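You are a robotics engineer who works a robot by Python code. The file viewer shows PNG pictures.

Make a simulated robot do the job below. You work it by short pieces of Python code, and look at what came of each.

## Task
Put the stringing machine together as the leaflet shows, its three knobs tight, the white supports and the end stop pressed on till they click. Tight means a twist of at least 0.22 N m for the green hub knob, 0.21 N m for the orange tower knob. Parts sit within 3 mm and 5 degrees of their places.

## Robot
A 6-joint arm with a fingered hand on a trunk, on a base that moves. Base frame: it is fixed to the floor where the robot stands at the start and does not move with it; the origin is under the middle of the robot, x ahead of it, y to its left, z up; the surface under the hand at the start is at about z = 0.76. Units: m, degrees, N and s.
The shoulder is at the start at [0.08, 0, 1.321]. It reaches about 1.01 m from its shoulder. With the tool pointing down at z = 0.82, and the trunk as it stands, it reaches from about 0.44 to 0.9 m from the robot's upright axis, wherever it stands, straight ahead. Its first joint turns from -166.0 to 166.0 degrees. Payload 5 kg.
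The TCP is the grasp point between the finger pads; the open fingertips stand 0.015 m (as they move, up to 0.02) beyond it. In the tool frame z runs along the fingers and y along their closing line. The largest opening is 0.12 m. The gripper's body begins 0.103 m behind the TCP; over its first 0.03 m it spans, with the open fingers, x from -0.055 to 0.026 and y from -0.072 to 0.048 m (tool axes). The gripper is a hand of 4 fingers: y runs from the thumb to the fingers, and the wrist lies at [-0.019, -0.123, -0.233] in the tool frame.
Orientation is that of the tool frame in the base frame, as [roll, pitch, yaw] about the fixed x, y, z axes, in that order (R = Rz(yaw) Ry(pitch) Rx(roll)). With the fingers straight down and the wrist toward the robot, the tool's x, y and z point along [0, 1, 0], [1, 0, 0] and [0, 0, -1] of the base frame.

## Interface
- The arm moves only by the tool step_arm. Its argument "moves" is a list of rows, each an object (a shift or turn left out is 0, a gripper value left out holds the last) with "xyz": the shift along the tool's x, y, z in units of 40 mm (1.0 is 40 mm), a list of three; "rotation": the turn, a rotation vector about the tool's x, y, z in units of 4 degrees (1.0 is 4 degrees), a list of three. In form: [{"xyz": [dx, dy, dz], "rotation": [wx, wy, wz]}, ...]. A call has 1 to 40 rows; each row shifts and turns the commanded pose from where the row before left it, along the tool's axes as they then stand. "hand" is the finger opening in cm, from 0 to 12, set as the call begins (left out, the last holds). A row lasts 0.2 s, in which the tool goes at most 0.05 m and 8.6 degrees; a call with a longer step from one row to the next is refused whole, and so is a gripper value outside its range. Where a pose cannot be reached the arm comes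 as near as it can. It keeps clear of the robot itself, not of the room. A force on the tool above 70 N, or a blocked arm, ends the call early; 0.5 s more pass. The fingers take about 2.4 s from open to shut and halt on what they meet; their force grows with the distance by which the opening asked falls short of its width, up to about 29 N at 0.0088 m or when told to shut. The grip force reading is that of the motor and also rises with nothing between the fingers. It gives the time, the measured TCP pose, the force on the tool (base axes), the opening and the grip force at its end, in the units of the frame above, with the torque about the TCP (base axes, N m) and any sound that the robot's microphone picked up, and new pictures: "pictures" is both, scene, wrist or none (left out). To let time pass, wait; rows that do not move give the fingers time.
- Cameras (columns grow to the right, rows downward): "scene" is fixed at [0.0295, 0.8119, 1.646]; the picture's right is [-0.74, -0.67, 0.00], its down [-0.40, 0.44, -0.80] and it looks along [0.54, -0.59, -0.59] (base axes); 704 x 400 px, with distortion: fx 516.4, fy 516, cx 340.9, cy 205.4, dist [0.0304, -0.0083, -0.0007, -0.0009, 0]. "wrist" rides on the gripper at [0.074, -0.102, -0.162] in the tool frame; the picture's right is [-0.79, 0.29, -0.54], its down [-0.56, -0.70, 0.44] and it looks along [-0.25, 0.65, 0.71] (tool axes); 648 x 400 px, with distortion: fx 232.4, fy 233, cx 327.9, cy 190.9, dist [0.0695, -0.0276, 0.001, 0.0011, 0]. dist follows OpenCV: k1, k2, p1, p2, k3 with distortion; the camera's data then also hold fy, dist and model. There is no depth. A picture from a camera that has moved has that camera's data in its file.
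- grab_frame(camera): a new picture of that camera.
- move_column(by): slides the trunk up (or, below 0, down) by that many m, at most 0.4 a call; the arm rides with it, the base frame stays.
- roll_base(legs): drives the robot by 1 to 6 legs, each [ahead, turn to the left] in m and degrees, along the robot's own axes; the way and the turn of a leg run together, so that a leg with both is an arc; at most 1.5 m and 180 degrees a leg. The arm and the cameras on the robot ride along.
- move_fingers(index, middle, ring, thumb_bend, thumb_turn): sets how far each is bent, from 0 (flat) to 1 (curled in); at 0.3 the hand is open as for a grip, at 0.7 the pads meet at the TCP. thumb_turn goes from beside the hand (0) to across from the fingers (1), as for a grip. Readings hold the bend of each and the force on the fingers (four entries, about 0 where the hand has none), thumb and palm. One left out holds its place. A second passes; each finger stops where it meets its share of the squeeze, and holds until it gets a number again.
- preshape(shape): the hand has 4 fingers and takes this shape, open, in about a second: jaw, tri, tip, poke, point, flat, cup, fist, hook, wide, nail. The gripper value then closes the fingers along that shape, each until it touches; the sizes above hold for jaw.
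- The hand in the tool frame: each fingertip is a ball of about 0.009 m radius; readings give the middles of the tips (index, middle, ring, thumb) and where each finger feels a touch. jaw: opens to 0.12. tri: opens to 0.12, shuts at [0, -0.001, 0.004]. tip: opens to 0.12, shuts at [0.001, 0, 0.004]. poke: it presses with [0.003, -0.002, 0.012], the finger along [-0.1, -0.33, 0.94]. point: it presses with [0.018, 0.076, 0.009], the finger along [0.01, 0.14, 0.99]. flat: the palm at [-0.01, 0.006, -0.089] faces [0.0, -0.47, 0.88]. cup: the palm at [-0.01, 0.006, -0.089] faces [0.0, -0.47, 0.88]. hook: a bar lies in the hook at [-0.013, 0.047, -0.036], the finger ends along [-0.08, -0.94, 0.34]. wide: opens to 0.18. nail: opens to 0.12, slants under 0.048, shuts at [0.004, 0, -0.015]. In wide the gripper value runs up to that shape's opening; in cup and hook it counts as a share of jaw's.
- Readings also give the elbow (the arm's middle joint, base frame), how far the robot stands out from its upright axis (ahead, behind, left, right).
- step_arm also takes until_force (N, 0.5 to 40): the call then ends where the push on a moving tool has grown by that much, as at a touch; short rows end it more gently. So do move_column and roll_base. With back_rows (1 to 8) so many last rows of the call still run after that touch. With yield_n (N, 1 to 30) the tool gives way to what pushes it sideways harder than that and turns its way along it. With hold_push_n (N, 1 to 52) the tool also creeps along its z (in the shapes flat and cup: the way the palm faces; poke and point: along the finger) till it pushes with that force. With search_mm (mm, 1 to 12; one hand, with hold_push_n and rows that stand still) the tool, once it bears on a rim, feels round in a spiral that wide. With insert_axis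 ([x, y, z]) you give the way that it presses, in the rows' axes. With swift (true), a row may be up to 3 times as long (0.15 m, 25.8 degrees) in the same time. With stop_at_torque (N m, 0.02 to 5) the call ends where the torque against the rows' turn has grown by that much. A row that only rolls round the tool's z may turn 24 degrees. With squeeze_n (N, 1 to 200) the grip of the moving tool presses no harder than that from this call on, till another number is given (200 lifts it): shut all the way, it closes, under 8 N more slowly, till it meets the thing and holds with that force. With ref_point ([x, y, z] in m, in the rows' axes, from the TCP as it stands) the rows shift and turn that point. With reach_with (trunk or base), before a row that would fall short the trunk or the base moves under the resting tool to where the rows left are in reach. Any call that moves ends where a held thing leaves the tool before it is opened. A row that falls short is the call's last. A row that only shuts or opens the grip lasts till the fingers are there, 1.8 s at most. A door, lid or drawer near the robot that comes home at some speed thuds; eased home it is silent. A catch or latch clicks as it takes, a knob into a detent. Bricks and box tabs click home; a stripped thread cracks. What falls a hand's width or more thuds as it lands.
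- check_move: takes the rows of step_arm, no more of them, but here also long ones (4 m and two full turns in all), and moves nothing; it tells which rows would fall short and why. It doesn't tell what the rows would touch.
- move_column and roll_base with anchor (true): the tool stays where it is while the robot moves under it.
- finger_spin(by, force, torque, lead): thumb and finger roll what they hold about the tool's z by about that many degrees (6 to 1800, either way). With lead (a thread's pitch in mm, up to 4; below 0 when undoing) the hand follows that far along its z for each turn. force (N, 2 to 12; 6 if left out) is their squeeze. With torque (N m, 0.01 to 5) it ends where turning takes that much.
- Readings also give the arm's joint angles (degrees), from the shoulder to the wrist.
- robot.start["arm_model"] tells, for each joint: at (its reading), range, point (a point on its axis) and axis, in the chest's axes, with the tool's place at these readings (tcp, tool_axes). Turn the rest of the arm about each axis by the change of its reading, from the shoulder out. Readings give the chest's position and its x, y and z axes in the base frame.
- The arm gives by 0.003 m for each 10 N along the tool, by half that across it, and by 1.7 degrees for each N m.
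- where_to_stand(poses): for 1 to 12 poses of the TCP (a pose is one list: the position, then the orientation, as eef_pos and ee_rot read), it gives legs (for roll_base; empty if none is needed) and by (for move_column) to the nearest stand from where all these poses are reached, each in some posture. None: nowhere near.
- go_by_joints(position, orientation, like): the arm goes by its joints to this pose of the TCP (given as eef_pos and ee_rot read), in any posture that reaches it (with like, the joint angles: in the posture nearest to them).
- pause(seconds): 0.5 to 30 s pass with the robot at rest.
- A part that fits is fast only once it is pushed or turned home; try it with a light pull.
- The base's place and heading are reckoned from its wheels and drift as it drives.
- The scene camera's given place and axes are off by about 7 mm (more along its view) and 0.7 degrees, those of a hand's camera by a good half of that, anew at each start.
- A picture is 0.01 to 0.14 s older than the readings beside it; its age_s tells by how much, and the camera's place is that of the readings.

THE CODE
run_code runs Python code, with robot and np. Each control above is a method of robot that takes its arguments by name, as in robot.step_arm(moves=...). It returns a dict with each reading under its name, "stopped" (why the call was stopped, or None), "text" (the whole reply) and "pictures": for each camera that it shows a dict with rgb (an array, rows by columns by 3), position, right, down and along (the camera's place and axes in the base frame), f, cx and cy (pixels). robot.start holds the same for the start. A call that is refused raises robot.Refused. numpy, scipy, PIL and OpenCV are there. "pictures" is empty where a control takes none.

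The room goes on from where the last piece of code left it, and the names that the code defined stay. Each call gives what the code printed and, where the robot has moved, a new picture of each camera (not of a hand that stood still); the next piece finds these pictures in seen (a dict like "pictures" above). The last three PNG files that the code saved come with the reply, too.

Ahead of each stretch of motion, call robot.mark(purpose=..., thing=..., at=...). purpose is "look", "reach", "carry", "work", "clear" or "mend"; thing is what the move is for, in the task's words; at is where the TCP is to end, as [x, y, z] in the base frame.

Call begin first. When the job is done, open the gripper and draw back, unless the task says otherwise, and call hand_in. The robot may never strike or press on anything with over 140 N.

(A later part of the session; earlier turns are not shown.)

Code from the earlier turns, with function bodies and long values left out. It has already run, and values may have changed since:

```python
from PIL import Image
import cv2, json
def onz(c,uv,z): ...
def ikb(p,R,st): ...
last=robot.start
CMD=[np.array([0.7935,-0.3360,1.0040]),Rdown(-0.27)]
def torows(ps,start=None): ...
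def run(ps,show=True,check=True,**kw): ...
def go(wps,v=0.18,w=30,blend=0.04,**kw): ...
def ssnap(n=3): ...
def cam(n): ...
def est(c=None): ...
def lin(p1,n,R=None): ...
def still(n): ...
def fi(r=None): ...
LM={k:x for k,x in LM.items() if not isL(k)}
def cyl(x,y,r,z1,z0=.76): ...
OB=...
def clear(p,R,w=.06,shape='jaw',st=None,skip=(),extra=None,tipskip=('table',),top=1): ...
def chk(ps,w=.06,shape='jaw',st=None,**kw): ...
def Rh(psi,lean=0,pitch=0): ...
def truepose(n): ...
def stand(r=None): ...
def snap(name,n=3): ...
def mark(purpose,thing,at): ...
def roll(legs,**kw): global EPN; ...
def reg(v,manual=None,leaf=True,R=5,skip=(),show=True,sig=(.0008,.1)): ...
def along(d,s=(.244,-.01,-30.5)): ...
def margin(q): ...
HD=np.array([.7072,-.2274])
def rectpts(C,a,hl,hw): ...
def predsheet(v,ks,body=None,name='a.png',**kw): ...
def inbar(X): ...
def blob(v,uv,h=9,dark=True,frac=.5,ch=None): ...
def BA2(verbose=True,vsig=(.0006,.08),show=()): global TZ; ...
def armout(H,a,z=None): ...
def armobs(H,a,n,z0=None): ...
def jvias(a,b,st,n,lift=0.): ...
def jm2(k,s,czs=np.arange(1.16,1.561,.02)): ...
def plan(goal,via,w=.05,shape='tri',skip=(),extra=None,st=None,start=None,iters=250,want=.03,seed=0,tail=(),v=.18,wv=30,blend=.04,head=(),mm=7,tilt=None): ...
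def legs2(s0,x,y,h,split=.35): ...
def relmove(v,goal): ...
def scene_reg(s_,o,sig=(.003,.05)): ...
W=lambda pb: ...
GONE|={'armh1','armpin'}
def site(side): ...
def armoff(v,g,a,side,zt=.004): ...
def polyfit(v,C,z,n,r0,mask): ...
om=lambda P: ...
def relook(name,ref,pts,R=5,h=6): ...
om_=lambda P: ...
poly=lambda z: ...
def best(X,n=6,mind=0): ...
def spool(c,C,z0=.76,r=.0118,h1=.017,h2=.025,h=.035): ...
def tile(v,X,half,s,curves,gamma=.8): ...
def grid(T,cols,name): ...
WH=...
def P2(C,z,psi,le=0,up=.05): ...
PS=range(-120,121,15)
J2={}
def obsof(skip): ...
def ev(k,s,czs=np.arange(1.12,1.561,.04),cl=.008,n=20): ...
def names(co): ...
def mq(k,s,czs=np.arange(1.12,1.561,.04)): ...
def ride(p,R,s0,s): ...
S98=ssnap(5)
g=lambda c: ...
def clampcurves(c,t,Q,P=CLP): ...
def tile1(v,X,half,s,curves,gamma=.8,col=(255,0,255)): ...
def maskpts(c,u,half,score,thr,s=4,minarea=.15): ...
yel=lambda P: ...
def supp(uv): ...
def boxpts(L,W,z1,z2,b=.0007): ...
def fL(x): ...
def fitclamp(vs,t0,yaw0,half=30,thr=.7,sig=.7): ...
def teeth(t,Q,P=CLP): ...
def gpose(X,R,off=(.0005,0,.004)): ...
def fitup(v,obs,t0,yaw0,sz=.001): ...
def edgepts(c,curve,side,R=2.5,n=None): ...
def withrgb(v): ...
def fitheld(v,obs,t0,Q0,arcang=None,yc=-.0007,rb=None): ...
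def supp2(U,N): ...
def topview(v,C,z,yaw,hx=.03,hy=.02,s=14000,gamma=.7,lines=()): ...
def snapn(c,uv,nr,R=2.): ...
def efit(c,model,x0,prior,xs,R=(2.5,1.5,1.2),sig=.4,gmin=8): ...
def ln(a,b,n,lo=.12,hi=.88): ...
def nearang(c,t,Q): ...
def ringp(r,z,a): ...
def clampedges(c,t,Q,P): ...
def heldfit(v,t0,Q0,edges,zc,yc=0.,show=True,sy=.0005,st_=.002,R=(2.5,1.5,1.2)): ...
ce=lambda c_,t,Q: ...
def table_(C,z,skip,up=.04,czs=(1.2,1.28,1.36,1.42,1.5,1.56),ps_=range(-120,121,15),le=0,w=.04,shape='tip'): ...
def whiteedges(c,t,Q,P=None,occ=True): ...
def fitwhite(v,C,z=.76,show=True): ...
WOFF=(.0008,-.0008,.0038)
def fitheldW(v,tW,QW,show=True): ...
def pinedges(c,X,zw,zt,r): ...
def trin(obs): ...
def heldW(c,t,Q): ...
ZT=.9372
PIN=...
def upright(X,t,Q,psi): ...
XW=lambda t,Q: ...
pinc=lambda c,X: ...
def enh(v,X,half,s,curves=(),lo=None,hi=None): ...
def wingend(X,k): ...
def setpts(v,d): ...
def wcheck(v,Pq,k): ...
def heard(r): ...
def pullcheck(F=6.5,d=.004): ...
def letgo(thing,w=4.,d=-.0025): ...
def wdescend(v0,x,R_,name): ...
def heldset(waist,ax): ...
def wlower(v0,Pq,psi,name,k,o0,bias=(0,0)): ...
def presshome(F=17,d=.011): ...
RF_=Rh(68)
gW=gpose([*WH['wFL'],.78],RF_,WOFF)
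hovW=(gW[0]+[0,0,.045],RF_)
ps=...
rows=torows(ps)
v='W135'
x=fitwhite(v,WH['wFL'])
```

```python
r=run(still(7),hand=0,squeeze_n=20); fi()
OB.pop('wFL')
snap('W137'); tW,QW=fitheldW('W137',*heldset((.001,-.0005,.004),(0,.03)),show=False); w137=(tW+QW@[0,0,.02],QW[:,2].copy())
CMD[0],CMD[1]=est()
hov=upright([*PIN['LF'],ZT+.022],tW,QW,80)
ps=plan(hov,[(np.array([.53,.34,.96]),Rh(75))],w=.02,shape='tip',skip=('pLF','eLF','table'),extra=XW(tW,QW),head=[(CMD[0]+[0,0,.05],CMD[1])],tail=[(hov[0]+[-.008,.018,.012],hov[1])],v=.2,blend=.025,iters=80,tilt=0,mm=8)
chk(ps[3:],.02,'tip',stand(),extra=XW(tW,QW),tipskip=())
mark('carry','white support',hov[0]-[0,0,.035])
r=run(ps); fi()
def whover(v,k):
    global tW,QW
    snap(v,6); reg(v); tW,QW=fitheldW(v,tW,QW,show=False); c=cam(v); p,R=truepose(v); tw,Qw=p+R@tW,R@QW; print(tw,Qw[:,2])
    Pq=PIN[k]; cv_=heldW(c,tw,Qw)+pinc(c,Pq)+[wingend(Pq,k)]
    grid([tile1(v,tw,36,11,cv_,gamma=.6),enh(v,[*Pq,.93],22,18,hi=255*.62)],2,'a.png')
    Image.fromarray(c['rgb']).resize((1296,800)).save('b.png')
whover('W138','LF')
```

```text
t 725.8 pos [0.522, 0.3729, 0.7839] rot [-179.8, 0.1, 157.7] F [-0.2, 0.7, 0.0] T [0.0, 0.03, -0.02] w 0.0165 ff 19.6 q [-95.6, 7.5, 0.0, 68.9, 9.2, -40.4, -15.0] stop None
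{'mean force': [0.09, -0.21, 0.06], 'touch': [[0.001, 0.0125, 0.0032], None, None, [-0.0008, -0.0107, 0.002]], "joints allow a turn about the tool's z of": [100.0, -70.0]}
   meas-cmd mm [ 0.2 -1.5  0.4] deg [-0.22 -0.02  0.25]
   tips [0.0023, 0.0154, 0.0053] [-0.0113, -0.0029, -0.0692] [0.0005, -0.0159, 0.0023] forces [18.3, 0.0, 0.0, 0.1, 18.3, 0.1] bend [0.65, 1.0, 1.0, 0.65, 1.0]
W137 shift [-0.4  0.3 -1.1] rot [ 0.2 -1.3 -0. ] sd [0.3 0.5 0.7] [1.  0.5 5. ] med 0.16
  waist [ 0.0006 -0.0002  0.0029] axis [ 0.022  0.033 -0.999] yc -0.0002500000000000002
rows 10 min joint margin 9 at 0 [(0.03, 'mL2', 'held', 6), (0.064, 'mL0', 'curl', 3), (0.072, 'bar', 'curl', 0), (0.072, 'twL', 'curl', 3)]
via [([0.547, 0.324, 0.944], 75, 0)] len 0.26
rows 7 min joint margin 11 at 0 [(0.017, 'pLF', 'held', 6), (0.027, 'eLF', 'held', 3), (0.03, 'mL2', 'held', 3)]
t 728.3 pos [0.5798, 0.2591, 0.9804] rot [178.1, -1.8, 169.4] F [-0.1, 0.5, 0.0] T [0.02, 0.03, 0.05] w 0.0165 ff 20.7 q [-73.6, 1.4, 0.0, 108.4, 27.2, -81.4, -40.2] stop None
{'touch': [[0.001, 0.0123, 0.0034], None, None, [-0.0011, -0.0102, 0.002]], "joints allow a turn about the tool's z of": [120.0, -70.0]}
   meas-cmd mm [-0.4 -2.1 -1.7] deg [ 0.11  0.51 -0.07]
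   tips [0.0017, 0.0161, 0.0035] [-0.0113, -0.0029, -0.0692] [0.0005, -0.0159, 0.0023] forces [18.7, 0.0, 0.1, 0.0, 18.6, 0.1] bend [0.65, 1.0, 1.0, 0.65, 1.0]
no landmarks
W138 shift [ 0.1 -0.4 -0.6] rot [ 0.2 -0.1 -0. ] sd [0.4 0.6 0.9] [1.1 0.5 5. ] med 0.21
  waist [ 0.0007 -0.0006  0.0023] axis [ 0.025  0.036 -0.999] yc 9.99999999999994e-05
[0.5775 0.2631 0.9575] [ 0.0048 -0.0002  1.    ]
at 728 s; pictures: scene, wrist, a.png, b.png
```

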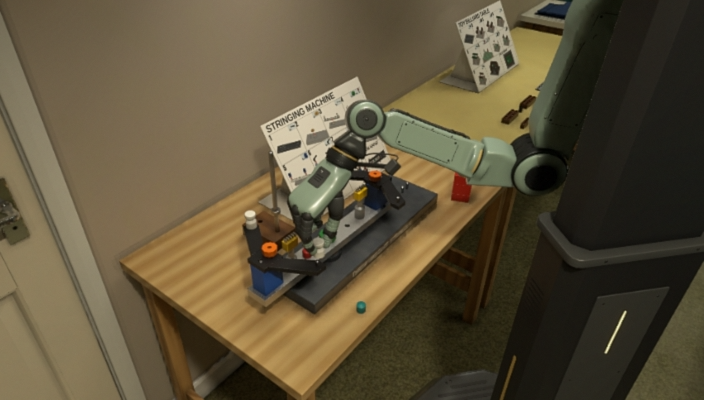

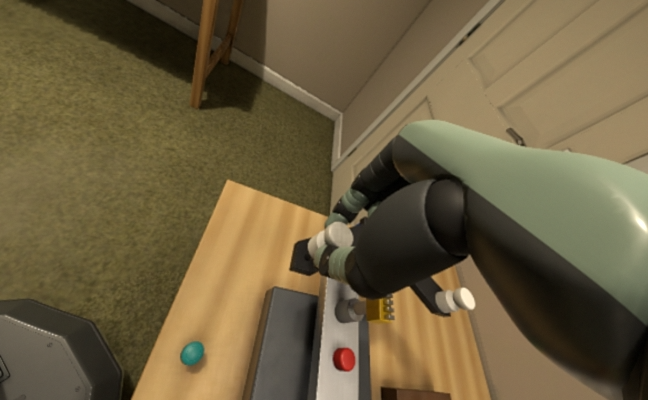

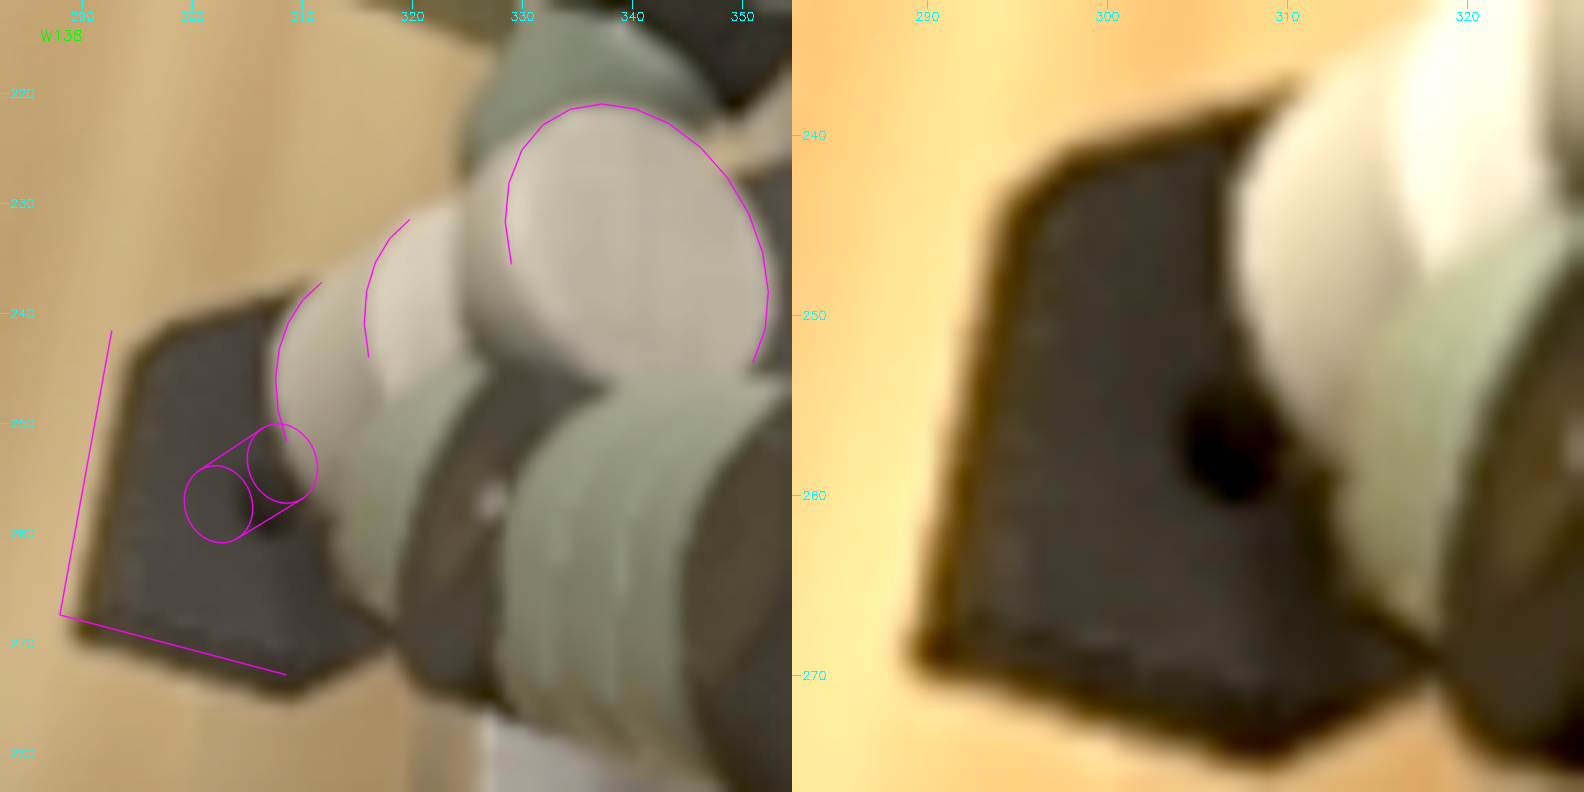

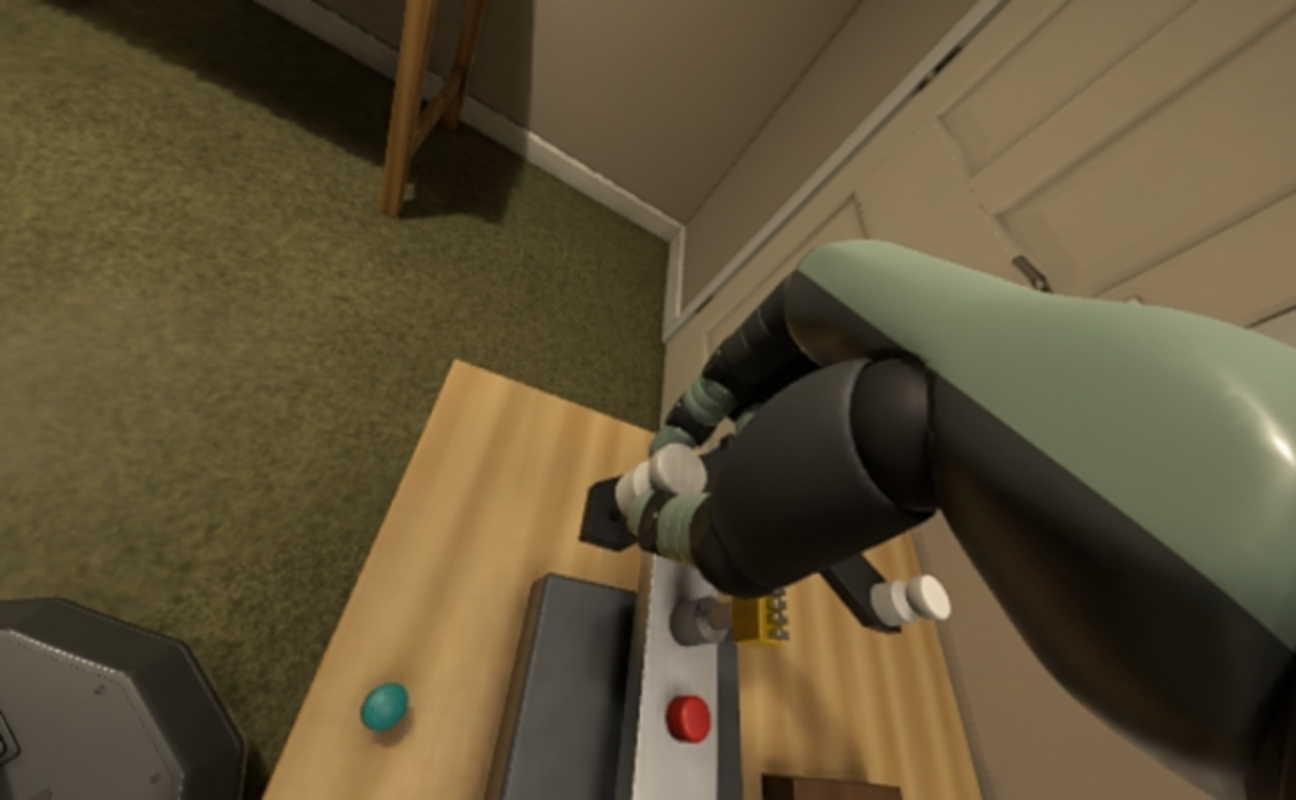

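```python
c82=cam('W82')
LM['tabFL']=onz(c82,np.array((180.6,151.4)),.76); LM['tealT']=onz(c82,np.array((50.4,341.9)),.785); LM['lockT']=onz(cam('W105'),np.array((333,294.7)),.856); GONE.update(['tabFL','tealT','lockT'])
print(LM['tabFL'],LM['tealT'],LM['lockT'],LM['baseFL'])
predsheet('W138',['tabFL','tealT','lockT','baseFL','blkFL','blkBL'],name='a.png',half=16,s=8,cols=6)
predsheet('W82',['tabFL','tealT','lockT','baseFL','blkFL','sLtop'],name='b.png',half=16,s=8,cols=6)
S138=ssnap(5); P=np.array([[250,295],[264,308],[314,310],[307,253],[328,236],[347,225],[270,249],[437,193],[375,175],[361,307]],np.float32)
Q_,st_,er=cv2.calcOpticalFlowPyrLK(g(S98),g(S138),P.reshape(-1,1,2),None,winSize=(11,11),maxLevel=1); print((Q_.reshape(-1,2)-P).round(2).tolist())
```

```text
[0.4747 0.4236 0.76  ] [0.529  0.1825 0.785 ] [0.6812 0.1961 0.856 ] [0.5935 0.2641 0.7968]
[[-0.5699999928474426, -0.7099999785423279], [-0.8100000023841858, -0.6200000047683716], [-0.07000000029802322, -0.03999999910593033], [2.559999942779541, -6.550000190734863], [3.9100000858306885, -7.940000057220459], [0.6399999856948853, 0.07000000029802322], [-0.7599999904632568, -0.47999998927116394], [0.009999999776482582, 0.009999999776482582], [0.2800000011920929, 1.9800000190734863], [0.05999999865889549, -0.0]]
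at 728 s; pictures: a.png, b.png
```

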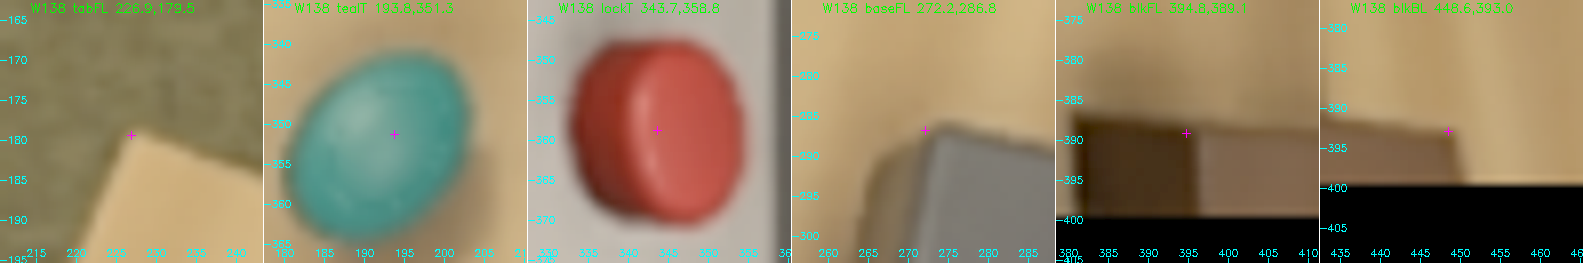

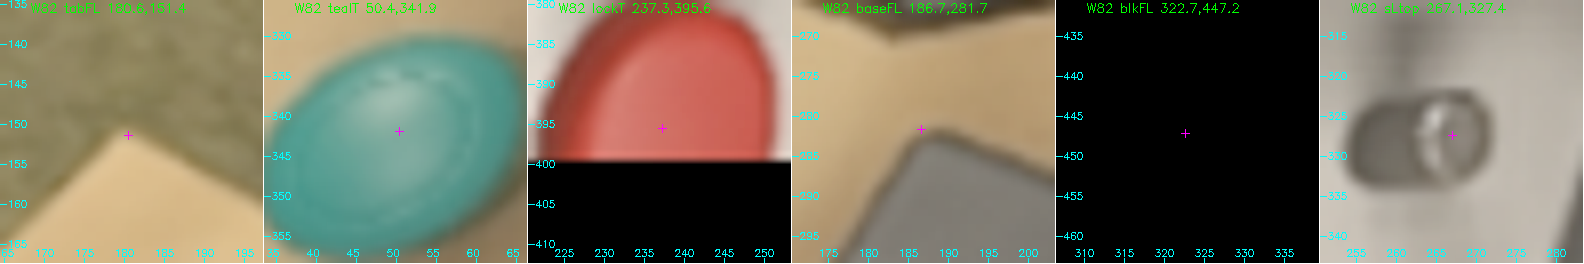

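```python
ZW=.9248; ZT=.9385
c=cam('W138'); Pq=onz(c,np.array((307.1,256.9)),ZW)[:2]; print(Pq)
tW,QW=heldset((.0008,-.0003,.0028),(.023,.035))
pt=setpts('W138',{'_e1':((289,269.5),.915),'_e2':((297,241),ZW),'_e3':((309,275),.915),'_pc':((274,287),.797),'_tab':((227.5,179),.76),'_teal':((192,353),.78),'_lock':((346,359),.858),'_sLB':((465,298),.959),'_cl':((369,321),.903)})
CMD[0],CMD[1]=truepose('W138')
r=go([upright([*Pq,ZT+.003],tW,QW,80)],v=.04)
o139=relook('W139','W138',pt); tw=wcheck('W139',Pq,'LF')
```

```text
[0.5819 0.2658]
t 729.5 pos [0.5838, 0.2628, 0.9655] rot [178.0, -1.1, 169.3] F [-0.1, -0.3, 0.0] T [-0.01, 0.0, -0.01] w 0.0164 ff 19.3 q [-74.0, 1.6, 0.0, 105.9, 26.7, -78.9, -41.2] stop None
{'touch': [[0.0014, 0.0123, 0.0027], None, None, [-0.0005, -0.0099, 0.002]], "joints allow a turn about the tool's z of": [130.0, -70.0]}
   meas-cmd mm [-1.2  0.1  1.2] deg [-0.04 -0.21 -0.18]
regloc W139 [0.6 0.6 1.6] [-0.11 -0.01 -0.  ] {'_e1': [-0.1, -0.1], '_e2': [0.2, -0.3], '_e3': [-0.1, 0.1], '_pc': [-0.1, 0.1], '_tab': [0.2, 0.1], '_teal': [-0.1, 0.4], '_lock': [-0.1, -0.5], '_sLB': [-0.1, 0.3], '_cl': [1.6, -0.3]}
base [0.5823 0.2673 0.9433] off mm [0.4 1.5] axis [-0.003  0.001  1.   ]
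at 729 s; pictures: scene, wrist, a.png
```

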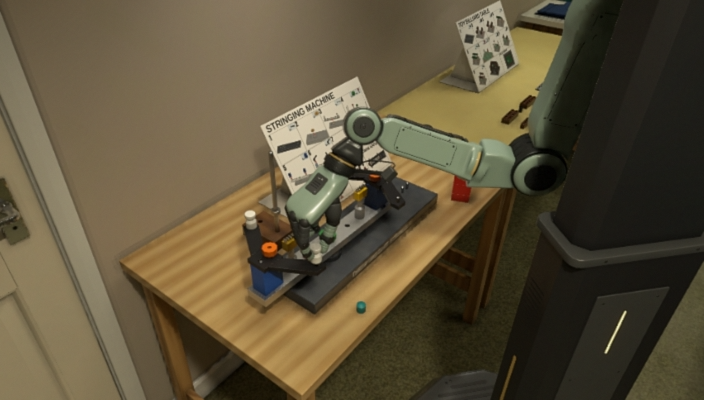

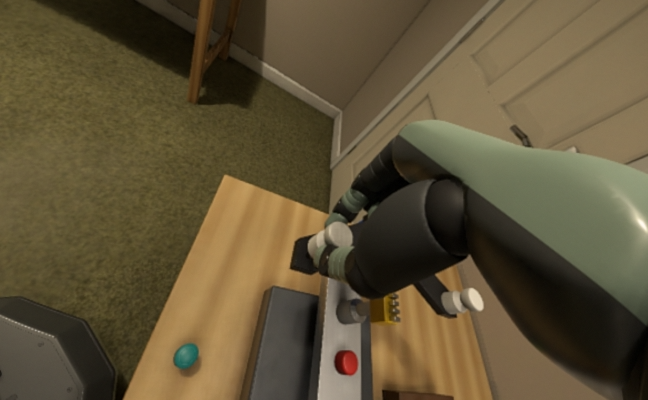

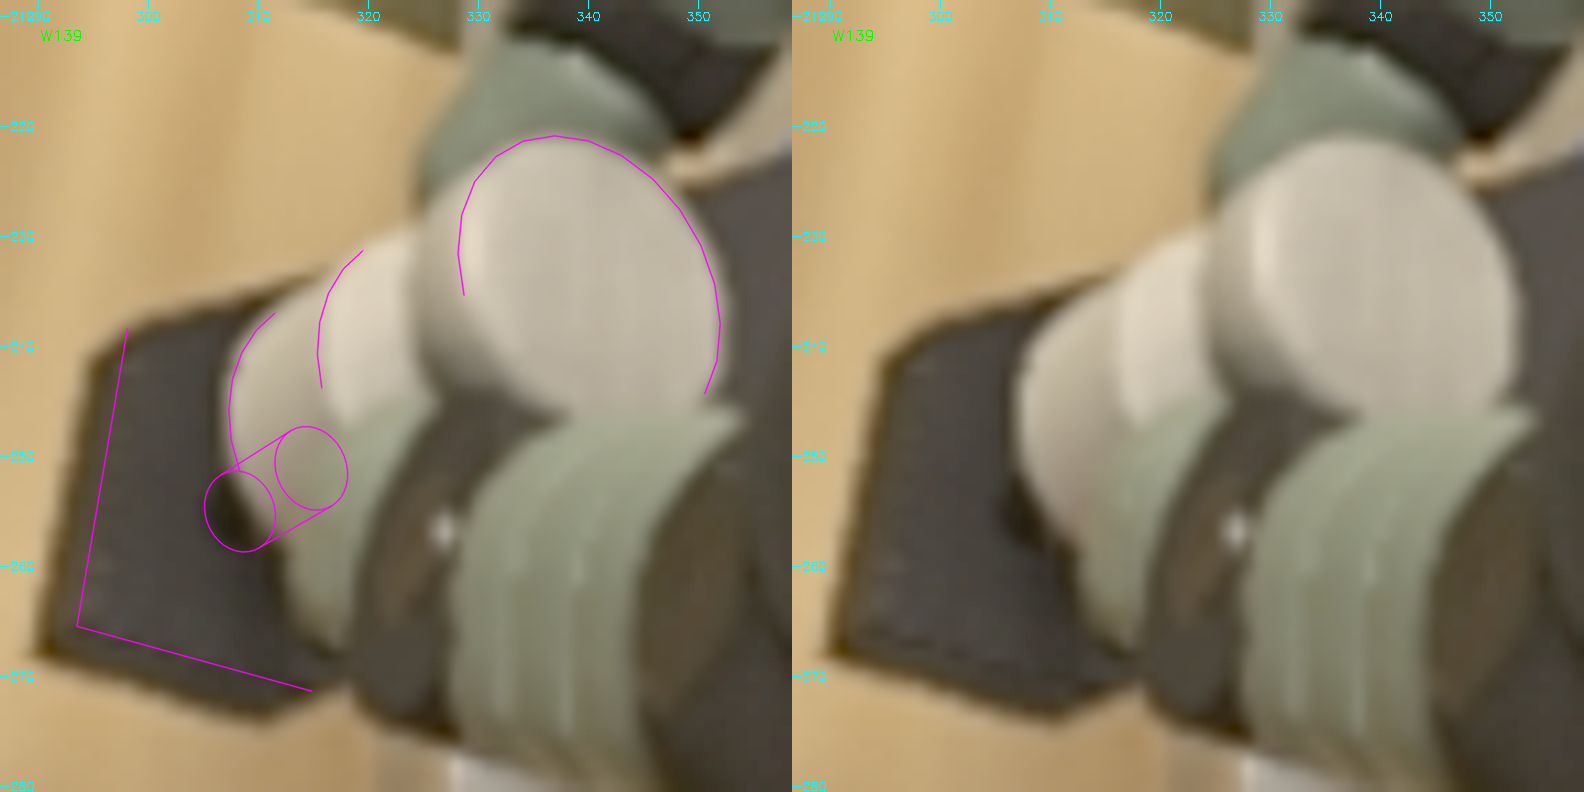

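```python
def wlower(v0,Pq,psi,name,k,o0,bias=(0,0),F=8):
    CMD[0],CMD[1]=truepose(v0); X=Pq+np.array(bias)
    p1,R1=upright([*X,ZT+.003],tW,QW,psi); p2,_=upright([*X,ZW-.003],tW,QW,psi)
    mark('work','white support',p2)
    ps=lin(p1,2,R1)+[(p1+(p2-p1)*i/9,R1) for i in range(1,10)]
    r=run(ps,until_force=F); fi()
    o=relook(name,v0,o0); return o,wcheck(name,Pq,k)
o140,tw=wlower('W139',Pq,80,'W140','LF',{k:x for k,x in o139.items() if k!='_cl'},bias=(0,.0003))
```

```text
t 732.3 pos [0.5843, 0.2618, 0.9508] rot [178.0, -1.1, 169.3] F [-1.2, -2.2, 2.4] T [0.03, 0.0, 0.01] w 0.0163 ff 19.7 q [-73.8, 1.2, 0.0, 103.7, 27.1, -76.7, -42.6] stop stopped in row 11: the force on the tool changed by as much as was asked; the commanded pose now lies on the row's line, as far along as the tool got
{'touch': [[0.0016, 0.0114, 0.0026], None, None, [-0.0003, -0.011, 0.002]], "joints allow a turn about the tool's z of": [130.0, -80.0], 'stopped in row 11': "the force on the tool changed by as much as was asked; the commanded pose now lies on the row's line, as far along as the tool got"}
   tips [0.0017, 0.0161, 0.0035] [-0.0103, -0.0025, -0.07] [0.0011, -0.0153, 0.0026] forces [19.4, 0.0, 0.1, 0.0, 20.6, 0.0] bend [0.65, 1.0, 1.0, 0.65, 1.0]
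regloc W140 [1.5 0.1 1.1] [-0.07  0.04  0.07] {'_e1': [-0.1, 0.2], '_e2': [0.8, -0.2], '_pc': [-0.2, 0.1], '_tab': [0.3, -0.0], '_teal': [-0.2, 0.3], '_lock': [-0.1, -0.5], '_sLB': [0.0, -0.1]}
base [0.5823 0.2659 0.9279] off mm [0.4 0.1] axis [-0.004  0.002  1.   ]
at 732 s; pictures: scene, wrist, a.png
```

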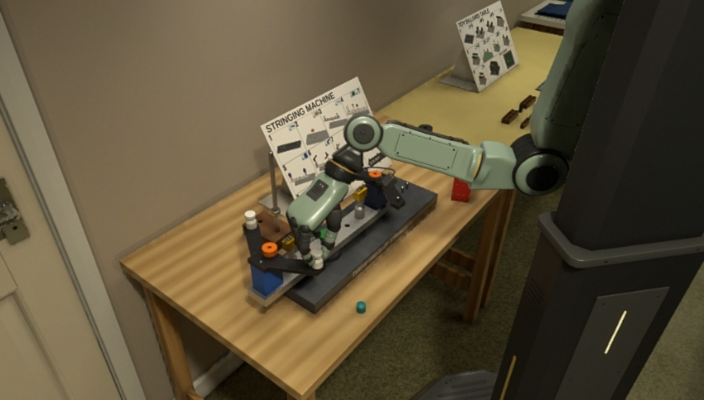

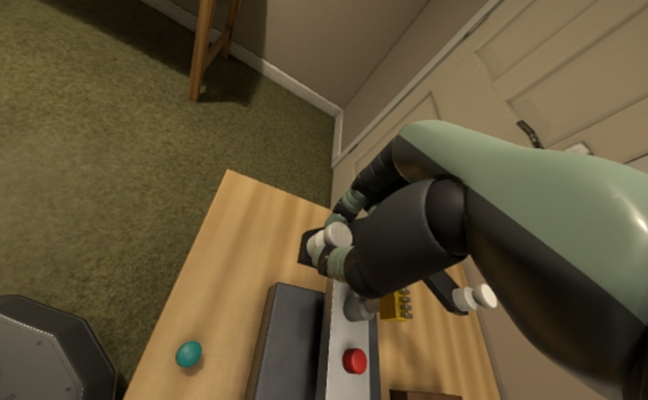

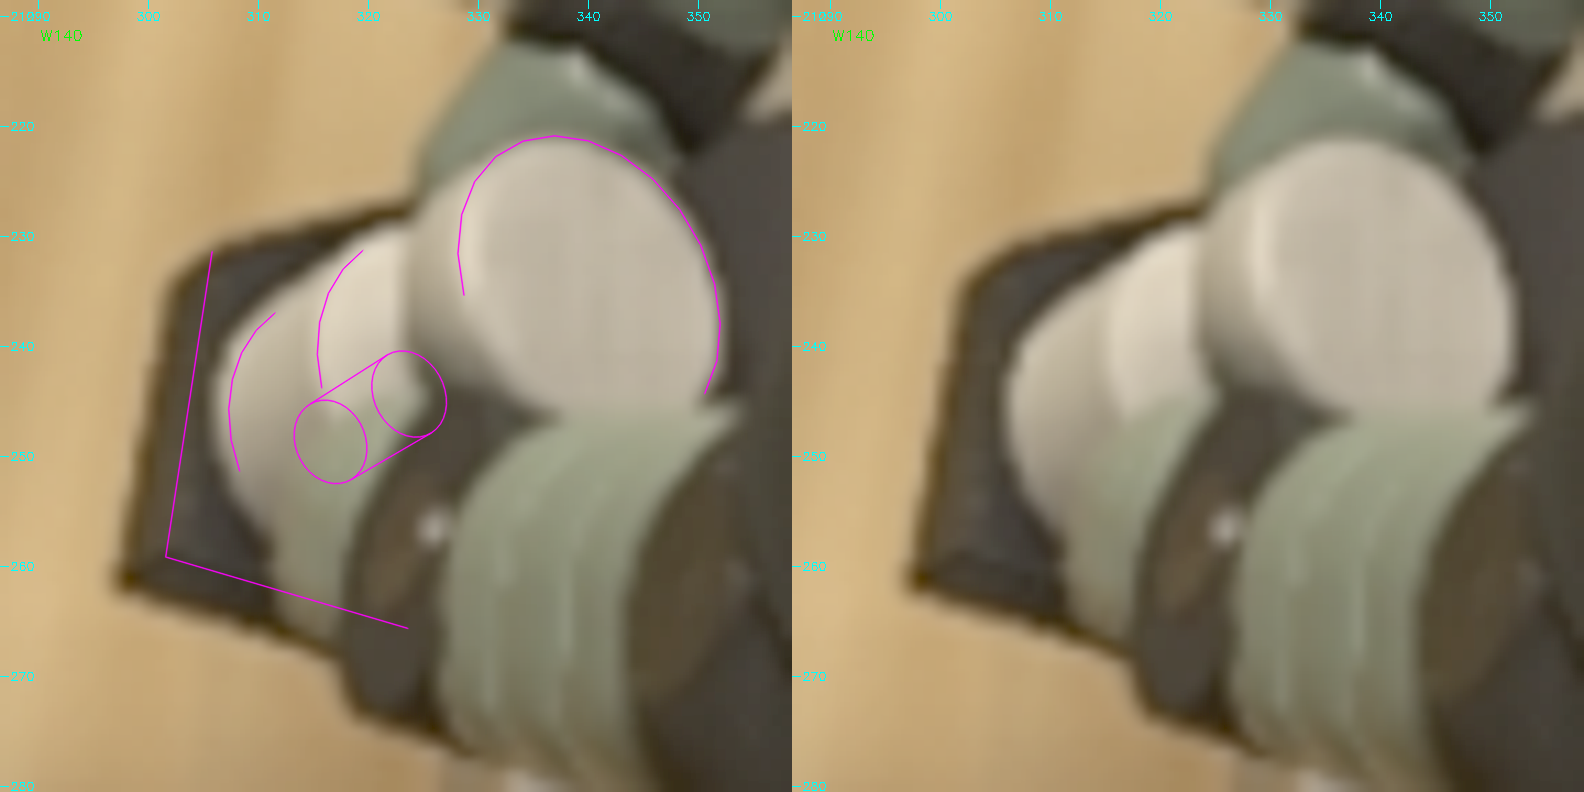

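```python
r=run(lin(CMD[0]+[-.0005,-.001,-.011],8),until_force=17); fi()
if 'heard' in r:
    r=pullcheck(F=7.5,d=.006); fi()
o141=relook('W141','W140',o140); tw=wcheck('W141',Pq,'LF')
```

```text
t 734.5 pos [0.5855, 0.2607, 0.9493] rot [177.6, -1.0, 169.3] F [-1.0, -0.3, 3.5] T [0.02, 0.01, -0.01] w 0.0164 ff 20.2 q [-73.7, 0.9, 0.0, 103.7, 27.3, -76.1, -42.9] stop stopped in row 8: the force on the tool changed by as much as was asked; the commanded pose now lies on the row's line, as far along as the tool got
{'touch': [[0.0009, 0.0116, 0.0033], None, None, [-0.0008, -0.0116, 0.0029]], "joints allow a turn about the tool's z of": [130.0, -80.0], 'heard': 'snap', 'stopped in row 8': "the force on the tool changed by as much as was asked; the commanded pose now lies on the row's line, as far along as the tool got"}
   tips [0.002, 0.0153, 0.0039] [-0.0103, -0.0025, -0.07] [0.0011, -0.0153, 0.0026] forces [21.2, 0.0, 0.1, 0.0, 20.8, 0.0] bend [0.66, 1.0, 1.0, 0.65, 1.0]
t 736.0 pos [0.5842, 0.2603, 0.9493] rot [177.8, -1.1, 169.3] F [-1.4, -0.7, 1.8] T [0.03, 0.01, 0.03] w 0.016 ff 19.6 q [-73.7, 1.0, 0.0, 103.9, 27.3, -76.4, -42.8] stop stopped in row 4: the force on the tool changed by as much as was asked; the commanded pose now lies on the row's line, as far along as the tool got
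{'touch': [[0.0003, 0.0111, 0.0043], None, None, [0.0, -0.0112, 0.0015]], "joints allow a turn about the tool's z of": [130.0, -80.0], 'heard': 'pop', 'stopped in row 4': "the force on the tool changed by as much as was asked; the commanded pose now lies on the row's line, as far along as the tool got"}
{'heard': 'pop', 'stopped in row 4': "the force on the tool changed by as much as was asked; the commanded pose now lies on the row's line, as far along as the tool got"}
rose mm 0.0
   tips [0.002, 0.0153, 0.0039] [-0.0103, -0.0025, -0.07] [0.0011, -0.0153, 0.0026] forces [20.7, 0.1, 0.0, 0.1, 21.4, 0.0] bend [0.66, 1.0, 1.0, 0.65, 1.0]
regloc W141 [1.5 1.4 0.1] [-0.05 -0.03 -0.06] {'_e1': [-0.5, -0.1], '_e2': [0.5, -0.4], '_pc': [-0.1, 0.3], '_tab': [0.4, -0.1], '_teal': [0.1, 0.6], '_lock': [-0.0, -0.4], '_sLB': [-0.1, 0.2]}
base [0.5822 0.2658 0.9277] off mm [ 0.3 -0. ] axis [-0.006 -0.002  1.   ]
at 736 s; pictures: scene, wrist, a.png
```

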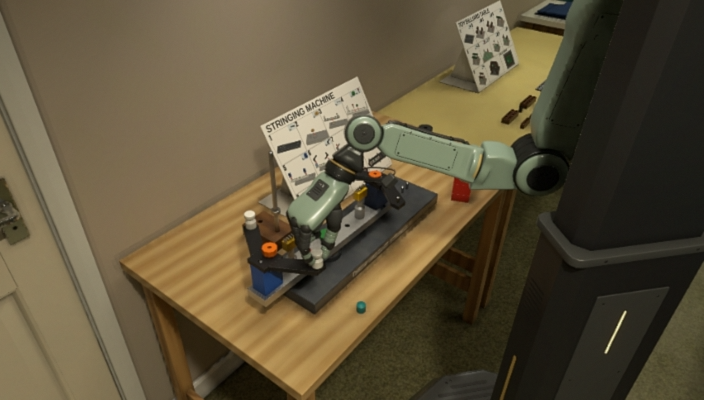

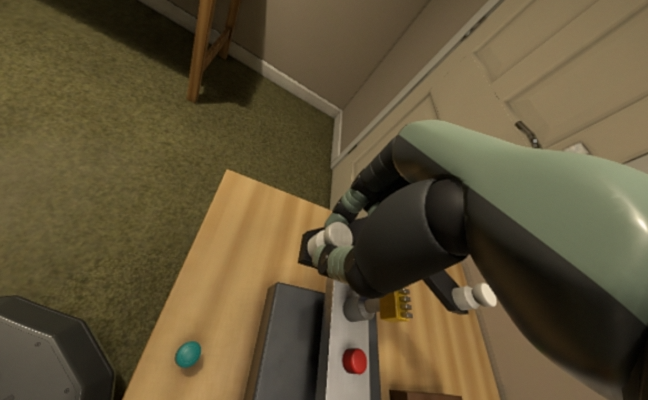

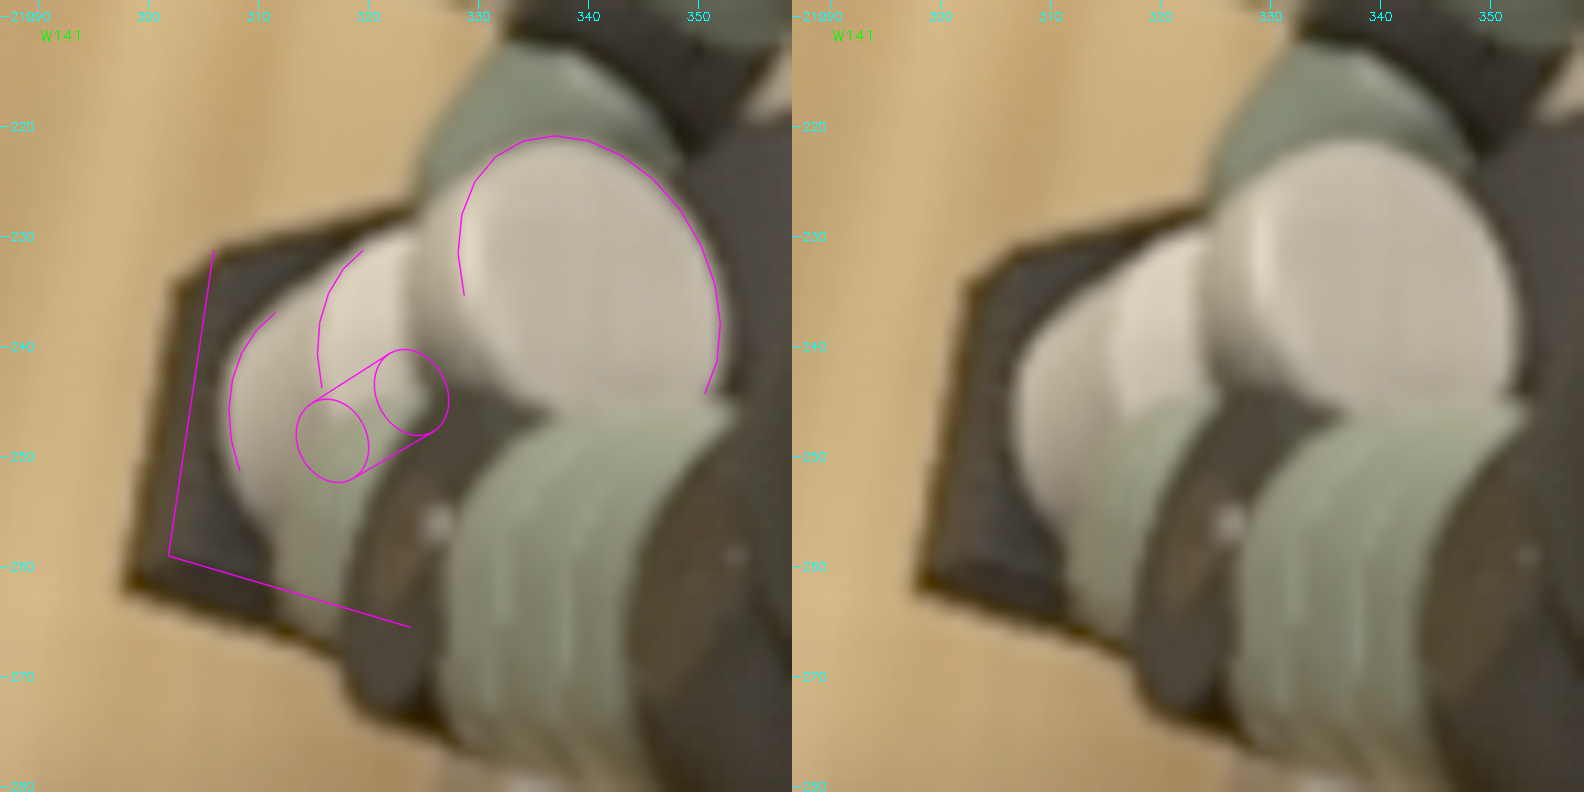

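```python
mark('work','white support',CMD[0])
p0=CMD[0].copy()
r=run(lin(p0+[0,0,.012],4)); fi()
r=run(lin(p0+[0,0,-.011],12),until_force=17); fi()
```

```text
t 737.1 pos [0.5844, 0.2607, 0.9607] rot [177.8, -1.0, 169.4] F [0.1, -0.1, 0.1] T [0.01, 0.01, 0.0] w 0.016 ff 20.1 q [-73.7, 1.2, 0.0, 105.6, 27.0, -78.1, -41.9] stop None
{'touch': [[0.001, 0.0106, 0.0027], None, None, [0.0004, -0.0114, 0.0021]], "joints allow a turn about the tool's z of": [130.0, -70.0]}
   meas-cmd mm [ 0.2  0.4 -0.6] deg [-0.02 -0.1   0.1 ]
   tips [0.002, 0.0153, 0.0039] [-0.0103, -0.0025, -0.07] [0.0011, -0.0153, 0.0026] forces [20.6, 0.1, 0.1, 0.0, 20.6, 0.0] bend [0.66, 1.0, 1.0, 0.65, 1.0]
t 740.1 pos [0.5839, 0.2607, 0.9492] rot [177.6, -1.2, 169.5] F [-0.6, -1.1, 4.4] T [-0.03, 0.03, 0.01] w 0.0161 ff 19.7 q [-73.5, 0.9, 0.0, 103.6, 27.8, -76.1, -43.1] stop stopped in row 12: the force on the tool changed by as much as was asked; the commanded pose now lies on the row's line, as far along as the tool got
{'touch': [[0.0014, 0.0111, 0.0044], None, None, [0.0005, -0.0111, 0.0023]], "joints allow a turn about the tool's z of": [130.0, -80.0], 'heard': 'snap', 'stopped in row 12': "the force on the tool changed by as much as was asked; the commanded pose now lies on the row's line, as far along as the tool got"}
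   tips [0.002, 0.0153, 0.0039] [-0.0103, -0.0025, -0.07] [0.0011, -0.0153, 0.0026] forces [20.5, 0.0, 0.0, 0.0, 22.5, 0.0] bend [0.66, 1.0, 1.0, 0.65, 1.0]
at 740 s; pictures: scene, wrist
```

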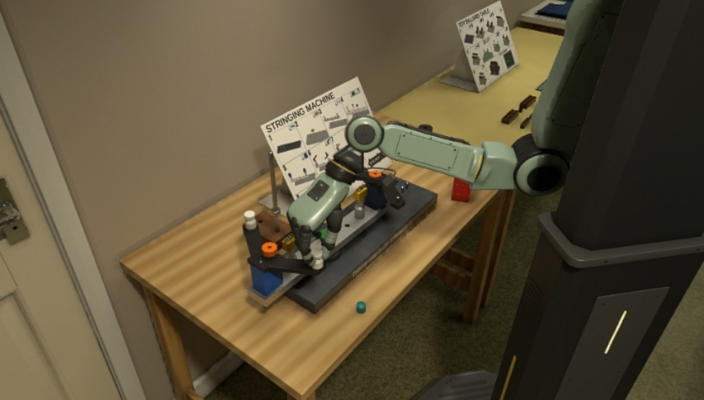

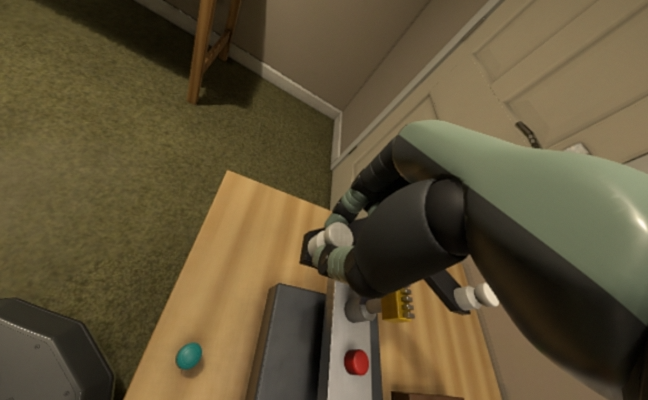

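```python
def softpull(target=-1.5,first=.002,step=.0007,n=4):
    z0=last['eef_pos'][2]
    for i in range(n):
        p1=CMD[0]+[0,0,first if i==0 else step]; r=run(lin(p1,2 if i==0 else 1)+[(p1,CMD[1].copy())]*3,show=False)
        F=r.get('mean force',r['wrist_force']); print(i,F,'rose mm',round((r['eef_pos'][2]-z0)*1e3,1),r.get('heard'))
        if F[2]<target or 'heard' in r: break
    return r
r=softpull(first=.0022)
```

```text
{'mean force': [-1.63, 1.93, -2.08], 'touch': [[0.0008, 0.0108, 0.0029], None, None, [-0.0001, -0.0116, 0.0012]], "joints allow a turn about the tool's z of": [130.0, -80.0]}
0 [-1.63, 1.93, -2.08] rose mm 0.2 None
at 741 s; pictures: scene, wrist
```

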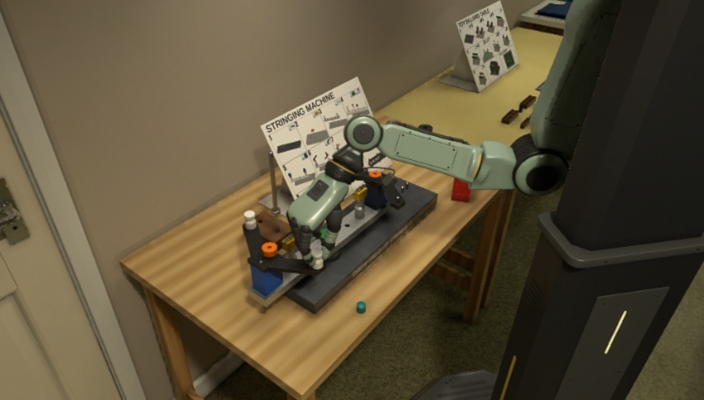

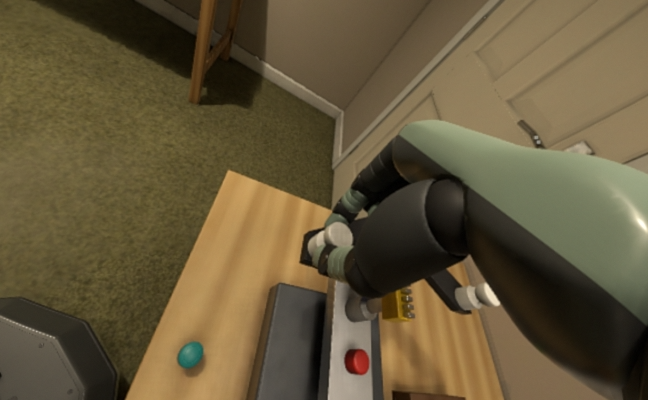

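```python
OB.pop('pLF'); OB['sLF']=cyl(.5815,.2655,.012,.96,.9235)
st=stand(); print(st)
J2['pRF']=([P2(PIN['RF'],.948,a,up=.035) for a in range(-90,91,15)],('mR1','mR2','eRF','pRF'),'tip',.04)
J2['wt']=([P2((.8683,-.5686),.795,a,30) for a in PS],('weight',),'tri',.065)
J2['wtp']=([P2(HD,.995,a,30,up=.18) for a in range(-90,31,15)],(),'tri',.065)
J2['teal']=([P2((.529,.1825),.778,a) for a in PS],('teal',),'tip',.045)
for d in (0,-.06,-.1,-.14):
    s=along(d,st[:3]); print(d,np.round(s,3),{k:ev(k,s,czs=np.arange(1.16,1.561,.04)) for k in ('wR','pRF','red','redp','rod','rodp','wt','wtp','teal','tealp')})
```

```text
(0.21068712211340765, -0.04851123361965984, -37.274475022852215, 1.5344)
0 [  0.211  -0.049 -37.274] {'wR': (54, 1.44, -60, 50), 'pRF': (13, 1.56, 75, 50), 'red': (28, 1.56, 28, 47), 'redp': (23, 1.56, -87, 48), 'rod': (33, 1.56, 30, 50), 'rodp': (12, 1.56, -15, 50), 'wt': (53, 1.32, -90, 50), 'wtp': (14, 1.56, -30, 50), 'teal': (19, 1.56, 120, 8), 'tealp': (13, 1.56, -15, 50)}
-0.06 [  0.163  -0.012 -37.274] {'wR': (52, 1.4, -60, 50), 'pRF': (20, 1.56, 60, 50), 'red': (31, 1.56, 28, 47), 'redp': (27, 1.56, -87, 48), 'rod': (36, 1.56, 15, 50), 'rodp': (15, 1.56, -15, 50), 'wt': (48, 1.2, -75, 49), 'wtp': (22, 1.56, -30, 50), 'teal': (26, 1.56, 120, 8), 'tealp': (16, 1.56, -15, 50)}
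-0.1 [  0.131   0.012 -37.274] {'wR': (49, 1.36, -60, 50), 'pRF': (22, 1.56, 45, 50), 'red': (34, 1.56, 28, 47), 'redp': (30, 1.56, -87, 48), 'rod': (38, 1.56, 15, 50), 'rodp': (17, 1.56, -15, 50), 'wt': (41, 1.16, -90, 50), 'wtp': (25, 1.56, -45, 50), 'teal': (26, 1.56, 120, 8), 'tealp': (18, 1.56, -15, 50)}
-0.14 [  0.099   0.036 -37.274] {'wR': (45, 1.32, -60, 50), 'pRF': (26, 1.56, 45, 50), 'red': (32, 1.52, 28, 47), 'redp': (33, 1.56, -87, 48), 'rod': (41, 1.56, 15, 50), 'rodp': (20, 1.56, -15, 50), 'wt': (19, 1.16, -90, 50), 'wtp': (29, 1.56, -45, 50), 'teal': (28, 1.56, 90, 14), 'tealp': (21, 1.56, -15, 50)}
at 741 s; pictures: none, as the robot has not moved
```

```python
s55=(*st[:3],1.555); ps_=range(-105,106,15)
print('     ',''.join('%5d'%a for a in ps_))
for le in (-30,-20,-10,0,10,20,30):
    print('RF %3d'%le,''.join('%5d'%min(margin(ikb(p,R,s55)) for p,R in P2(PIN['RF'],.948,a,le,.035)) for a in ps_))
for cz in (1.555,1.5):
  for le in (-20,-10,0,10,20):
    print('wR %3d'%le,''.join('%5d'%min(margin(ikb(p,R,(*st[:3],cz))) for p,R in P2(WH['wR'],.784,a,le,.035)) for a in ps_),cz)
```

```text
-105  -90  -75  -60  -45  -30  -15    0   15   30   45   60   75   90  105
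RF -30   -26  -22  -16  -10   -2    5    9    6    1   -5  -15  -21  -18  -10    1
RF -20   -23  -18  -12   -5    2    8    5    1   -4  -11  -16  -15   -8    0   10
RF -10   -19  -14   -7    0    8    4    0   -4  -10  -13  -11   -6    1   10    3
RF   0   -15   -8    0    7    3    0   -6  -11  -13  -10   -4    4   12    4   -2
RF  10   -10   -2    6    3   -1   -8  -14  -16  -12   -4    4   14    6   -1   -7
RF  20    -5    3    5    0   -7  -16  -21  -17   -8    3   14    8    0   -5  -11
RF  30    -1    8    5    0   -6  -26  -25  -15   -1   11   11    3   -3   -9  -14
wR -20   -99  -99  -99   19   27   30   27   20  -99  -99  -99  -99  -99  -99  -99 1.555
wR -10   -99  -99   19   26   28   25   17  -99  -99  -99  -99  -99  -99  -99  -99 1.555
wR   0     6   22   27   28   24   13  -99  -99  -99  -99  -99  -99  -99  -99  -99 1.555
wR  10    24   29   29   24   12  -99  -99  -99  -99  -99  -99  -99  -99  -99  -99 1.555
wR  20    30   31   26   14  -99  -99  -99  -99  -99  -99  -99  -99  -99  -99  -99 1.555
wR -20   -99   16   32   41   46   47   46   41   33   17  -99  -99  -99  -99  -99 1.5
wR -10    20   33   41   45   46   44   40   31   16  -99  -99  -99  -99  -99  -99 1.5
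wR   0    35   42   45   46   43   38   28   10  -99  -99  -99  -99  -99  -99  -99 1.5
wR  10    44   47   47   44   38   26  -99  -99  -99  -99  -99  -99  -99  -99  -99 1.5
wR  20    48   49   46   39   27  -99  -99  -99  -99  -99  -99  -99  -99  -99  -99 1.5
at 741 s; pictures: none, as the robot has not moved
```

```python
mark('clear','white support',CMD[0]+[0,0,.05])
p1=CMD[0]+[0,0,-.001]; r=run(lin(p1,1)+[(p1,CMD[1].copy())]*4,hand=4,show=False); fi(); heard(r)
snap('W142')
r=go([(CMD[0]+[0,0,.06],CMD[1])],v=.15)
snap('W143')
mark('reach','white support',[*WH['wR'],.784])
r=roll([[-.085,0]])
snap('W144')
predsheet('W144',['tabFL','tealT','lockT','baseFL','blkFL','baseBL'],name='a.png',half=16,s=8,cols=6)
predsheet('W143',['tabFL','tealT','lockT','baseFL','blkFL','baseBL'],name='b.png',half=16,s=8,cols=6)
```

```text
{'mean force': [-0.2, -0.04, 0.53], "joints allow a turn about the tool's z of": [130.0, -80.0]}
   tips [0.0002, 0.0289, 0.0038] [-0.011, -0.0038, -0.0604] [-0.0001, -0.0302, 0.0033] forces [0.0, 0.0, 0.0, 0.0, 0.0, 0.0] bend [0.56, 0.95, 0.96, 0.56, 1.0]
{'mean force': [-0.2, -0.04, 0.53]}
t 743.9 pos [0.584, 0.2602, 1.009] rot [177.9, -1.5, 169.5] F [0.1, -1.2, -0.6] T [-0.04, -0.02, -0.04] w 0.0427 ff 0.1 q [-73.5, 2.9, 0.0, 111.7, 26.9, -85.5, -38.3] stop None
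{"joints allow a turn about the tool's z of": [120.0, -60.0]}
   meas-cmd mm [ 0.1 -0.5 -1.4] deg [-0.24  0.35  0.01]
t 745.4 pos [0.5175, 0.3107, 1.01] rot [177.9, -1.4, 169.4] F [-0.9, 1.1, 0.2] T [-0.01, -0.04, -0.02] w 0.0427 ff 0.1 q [-73.5, 3.0, 0.0, 111.7, 26.9, -85.5, -38.3] stop None
epoch 8 [  0.143   0.003 -37.36    1.533] [0.5156 0.3141 1.009 ]
at 745 s; pictures: scene, wrist, a.png, b.png
```

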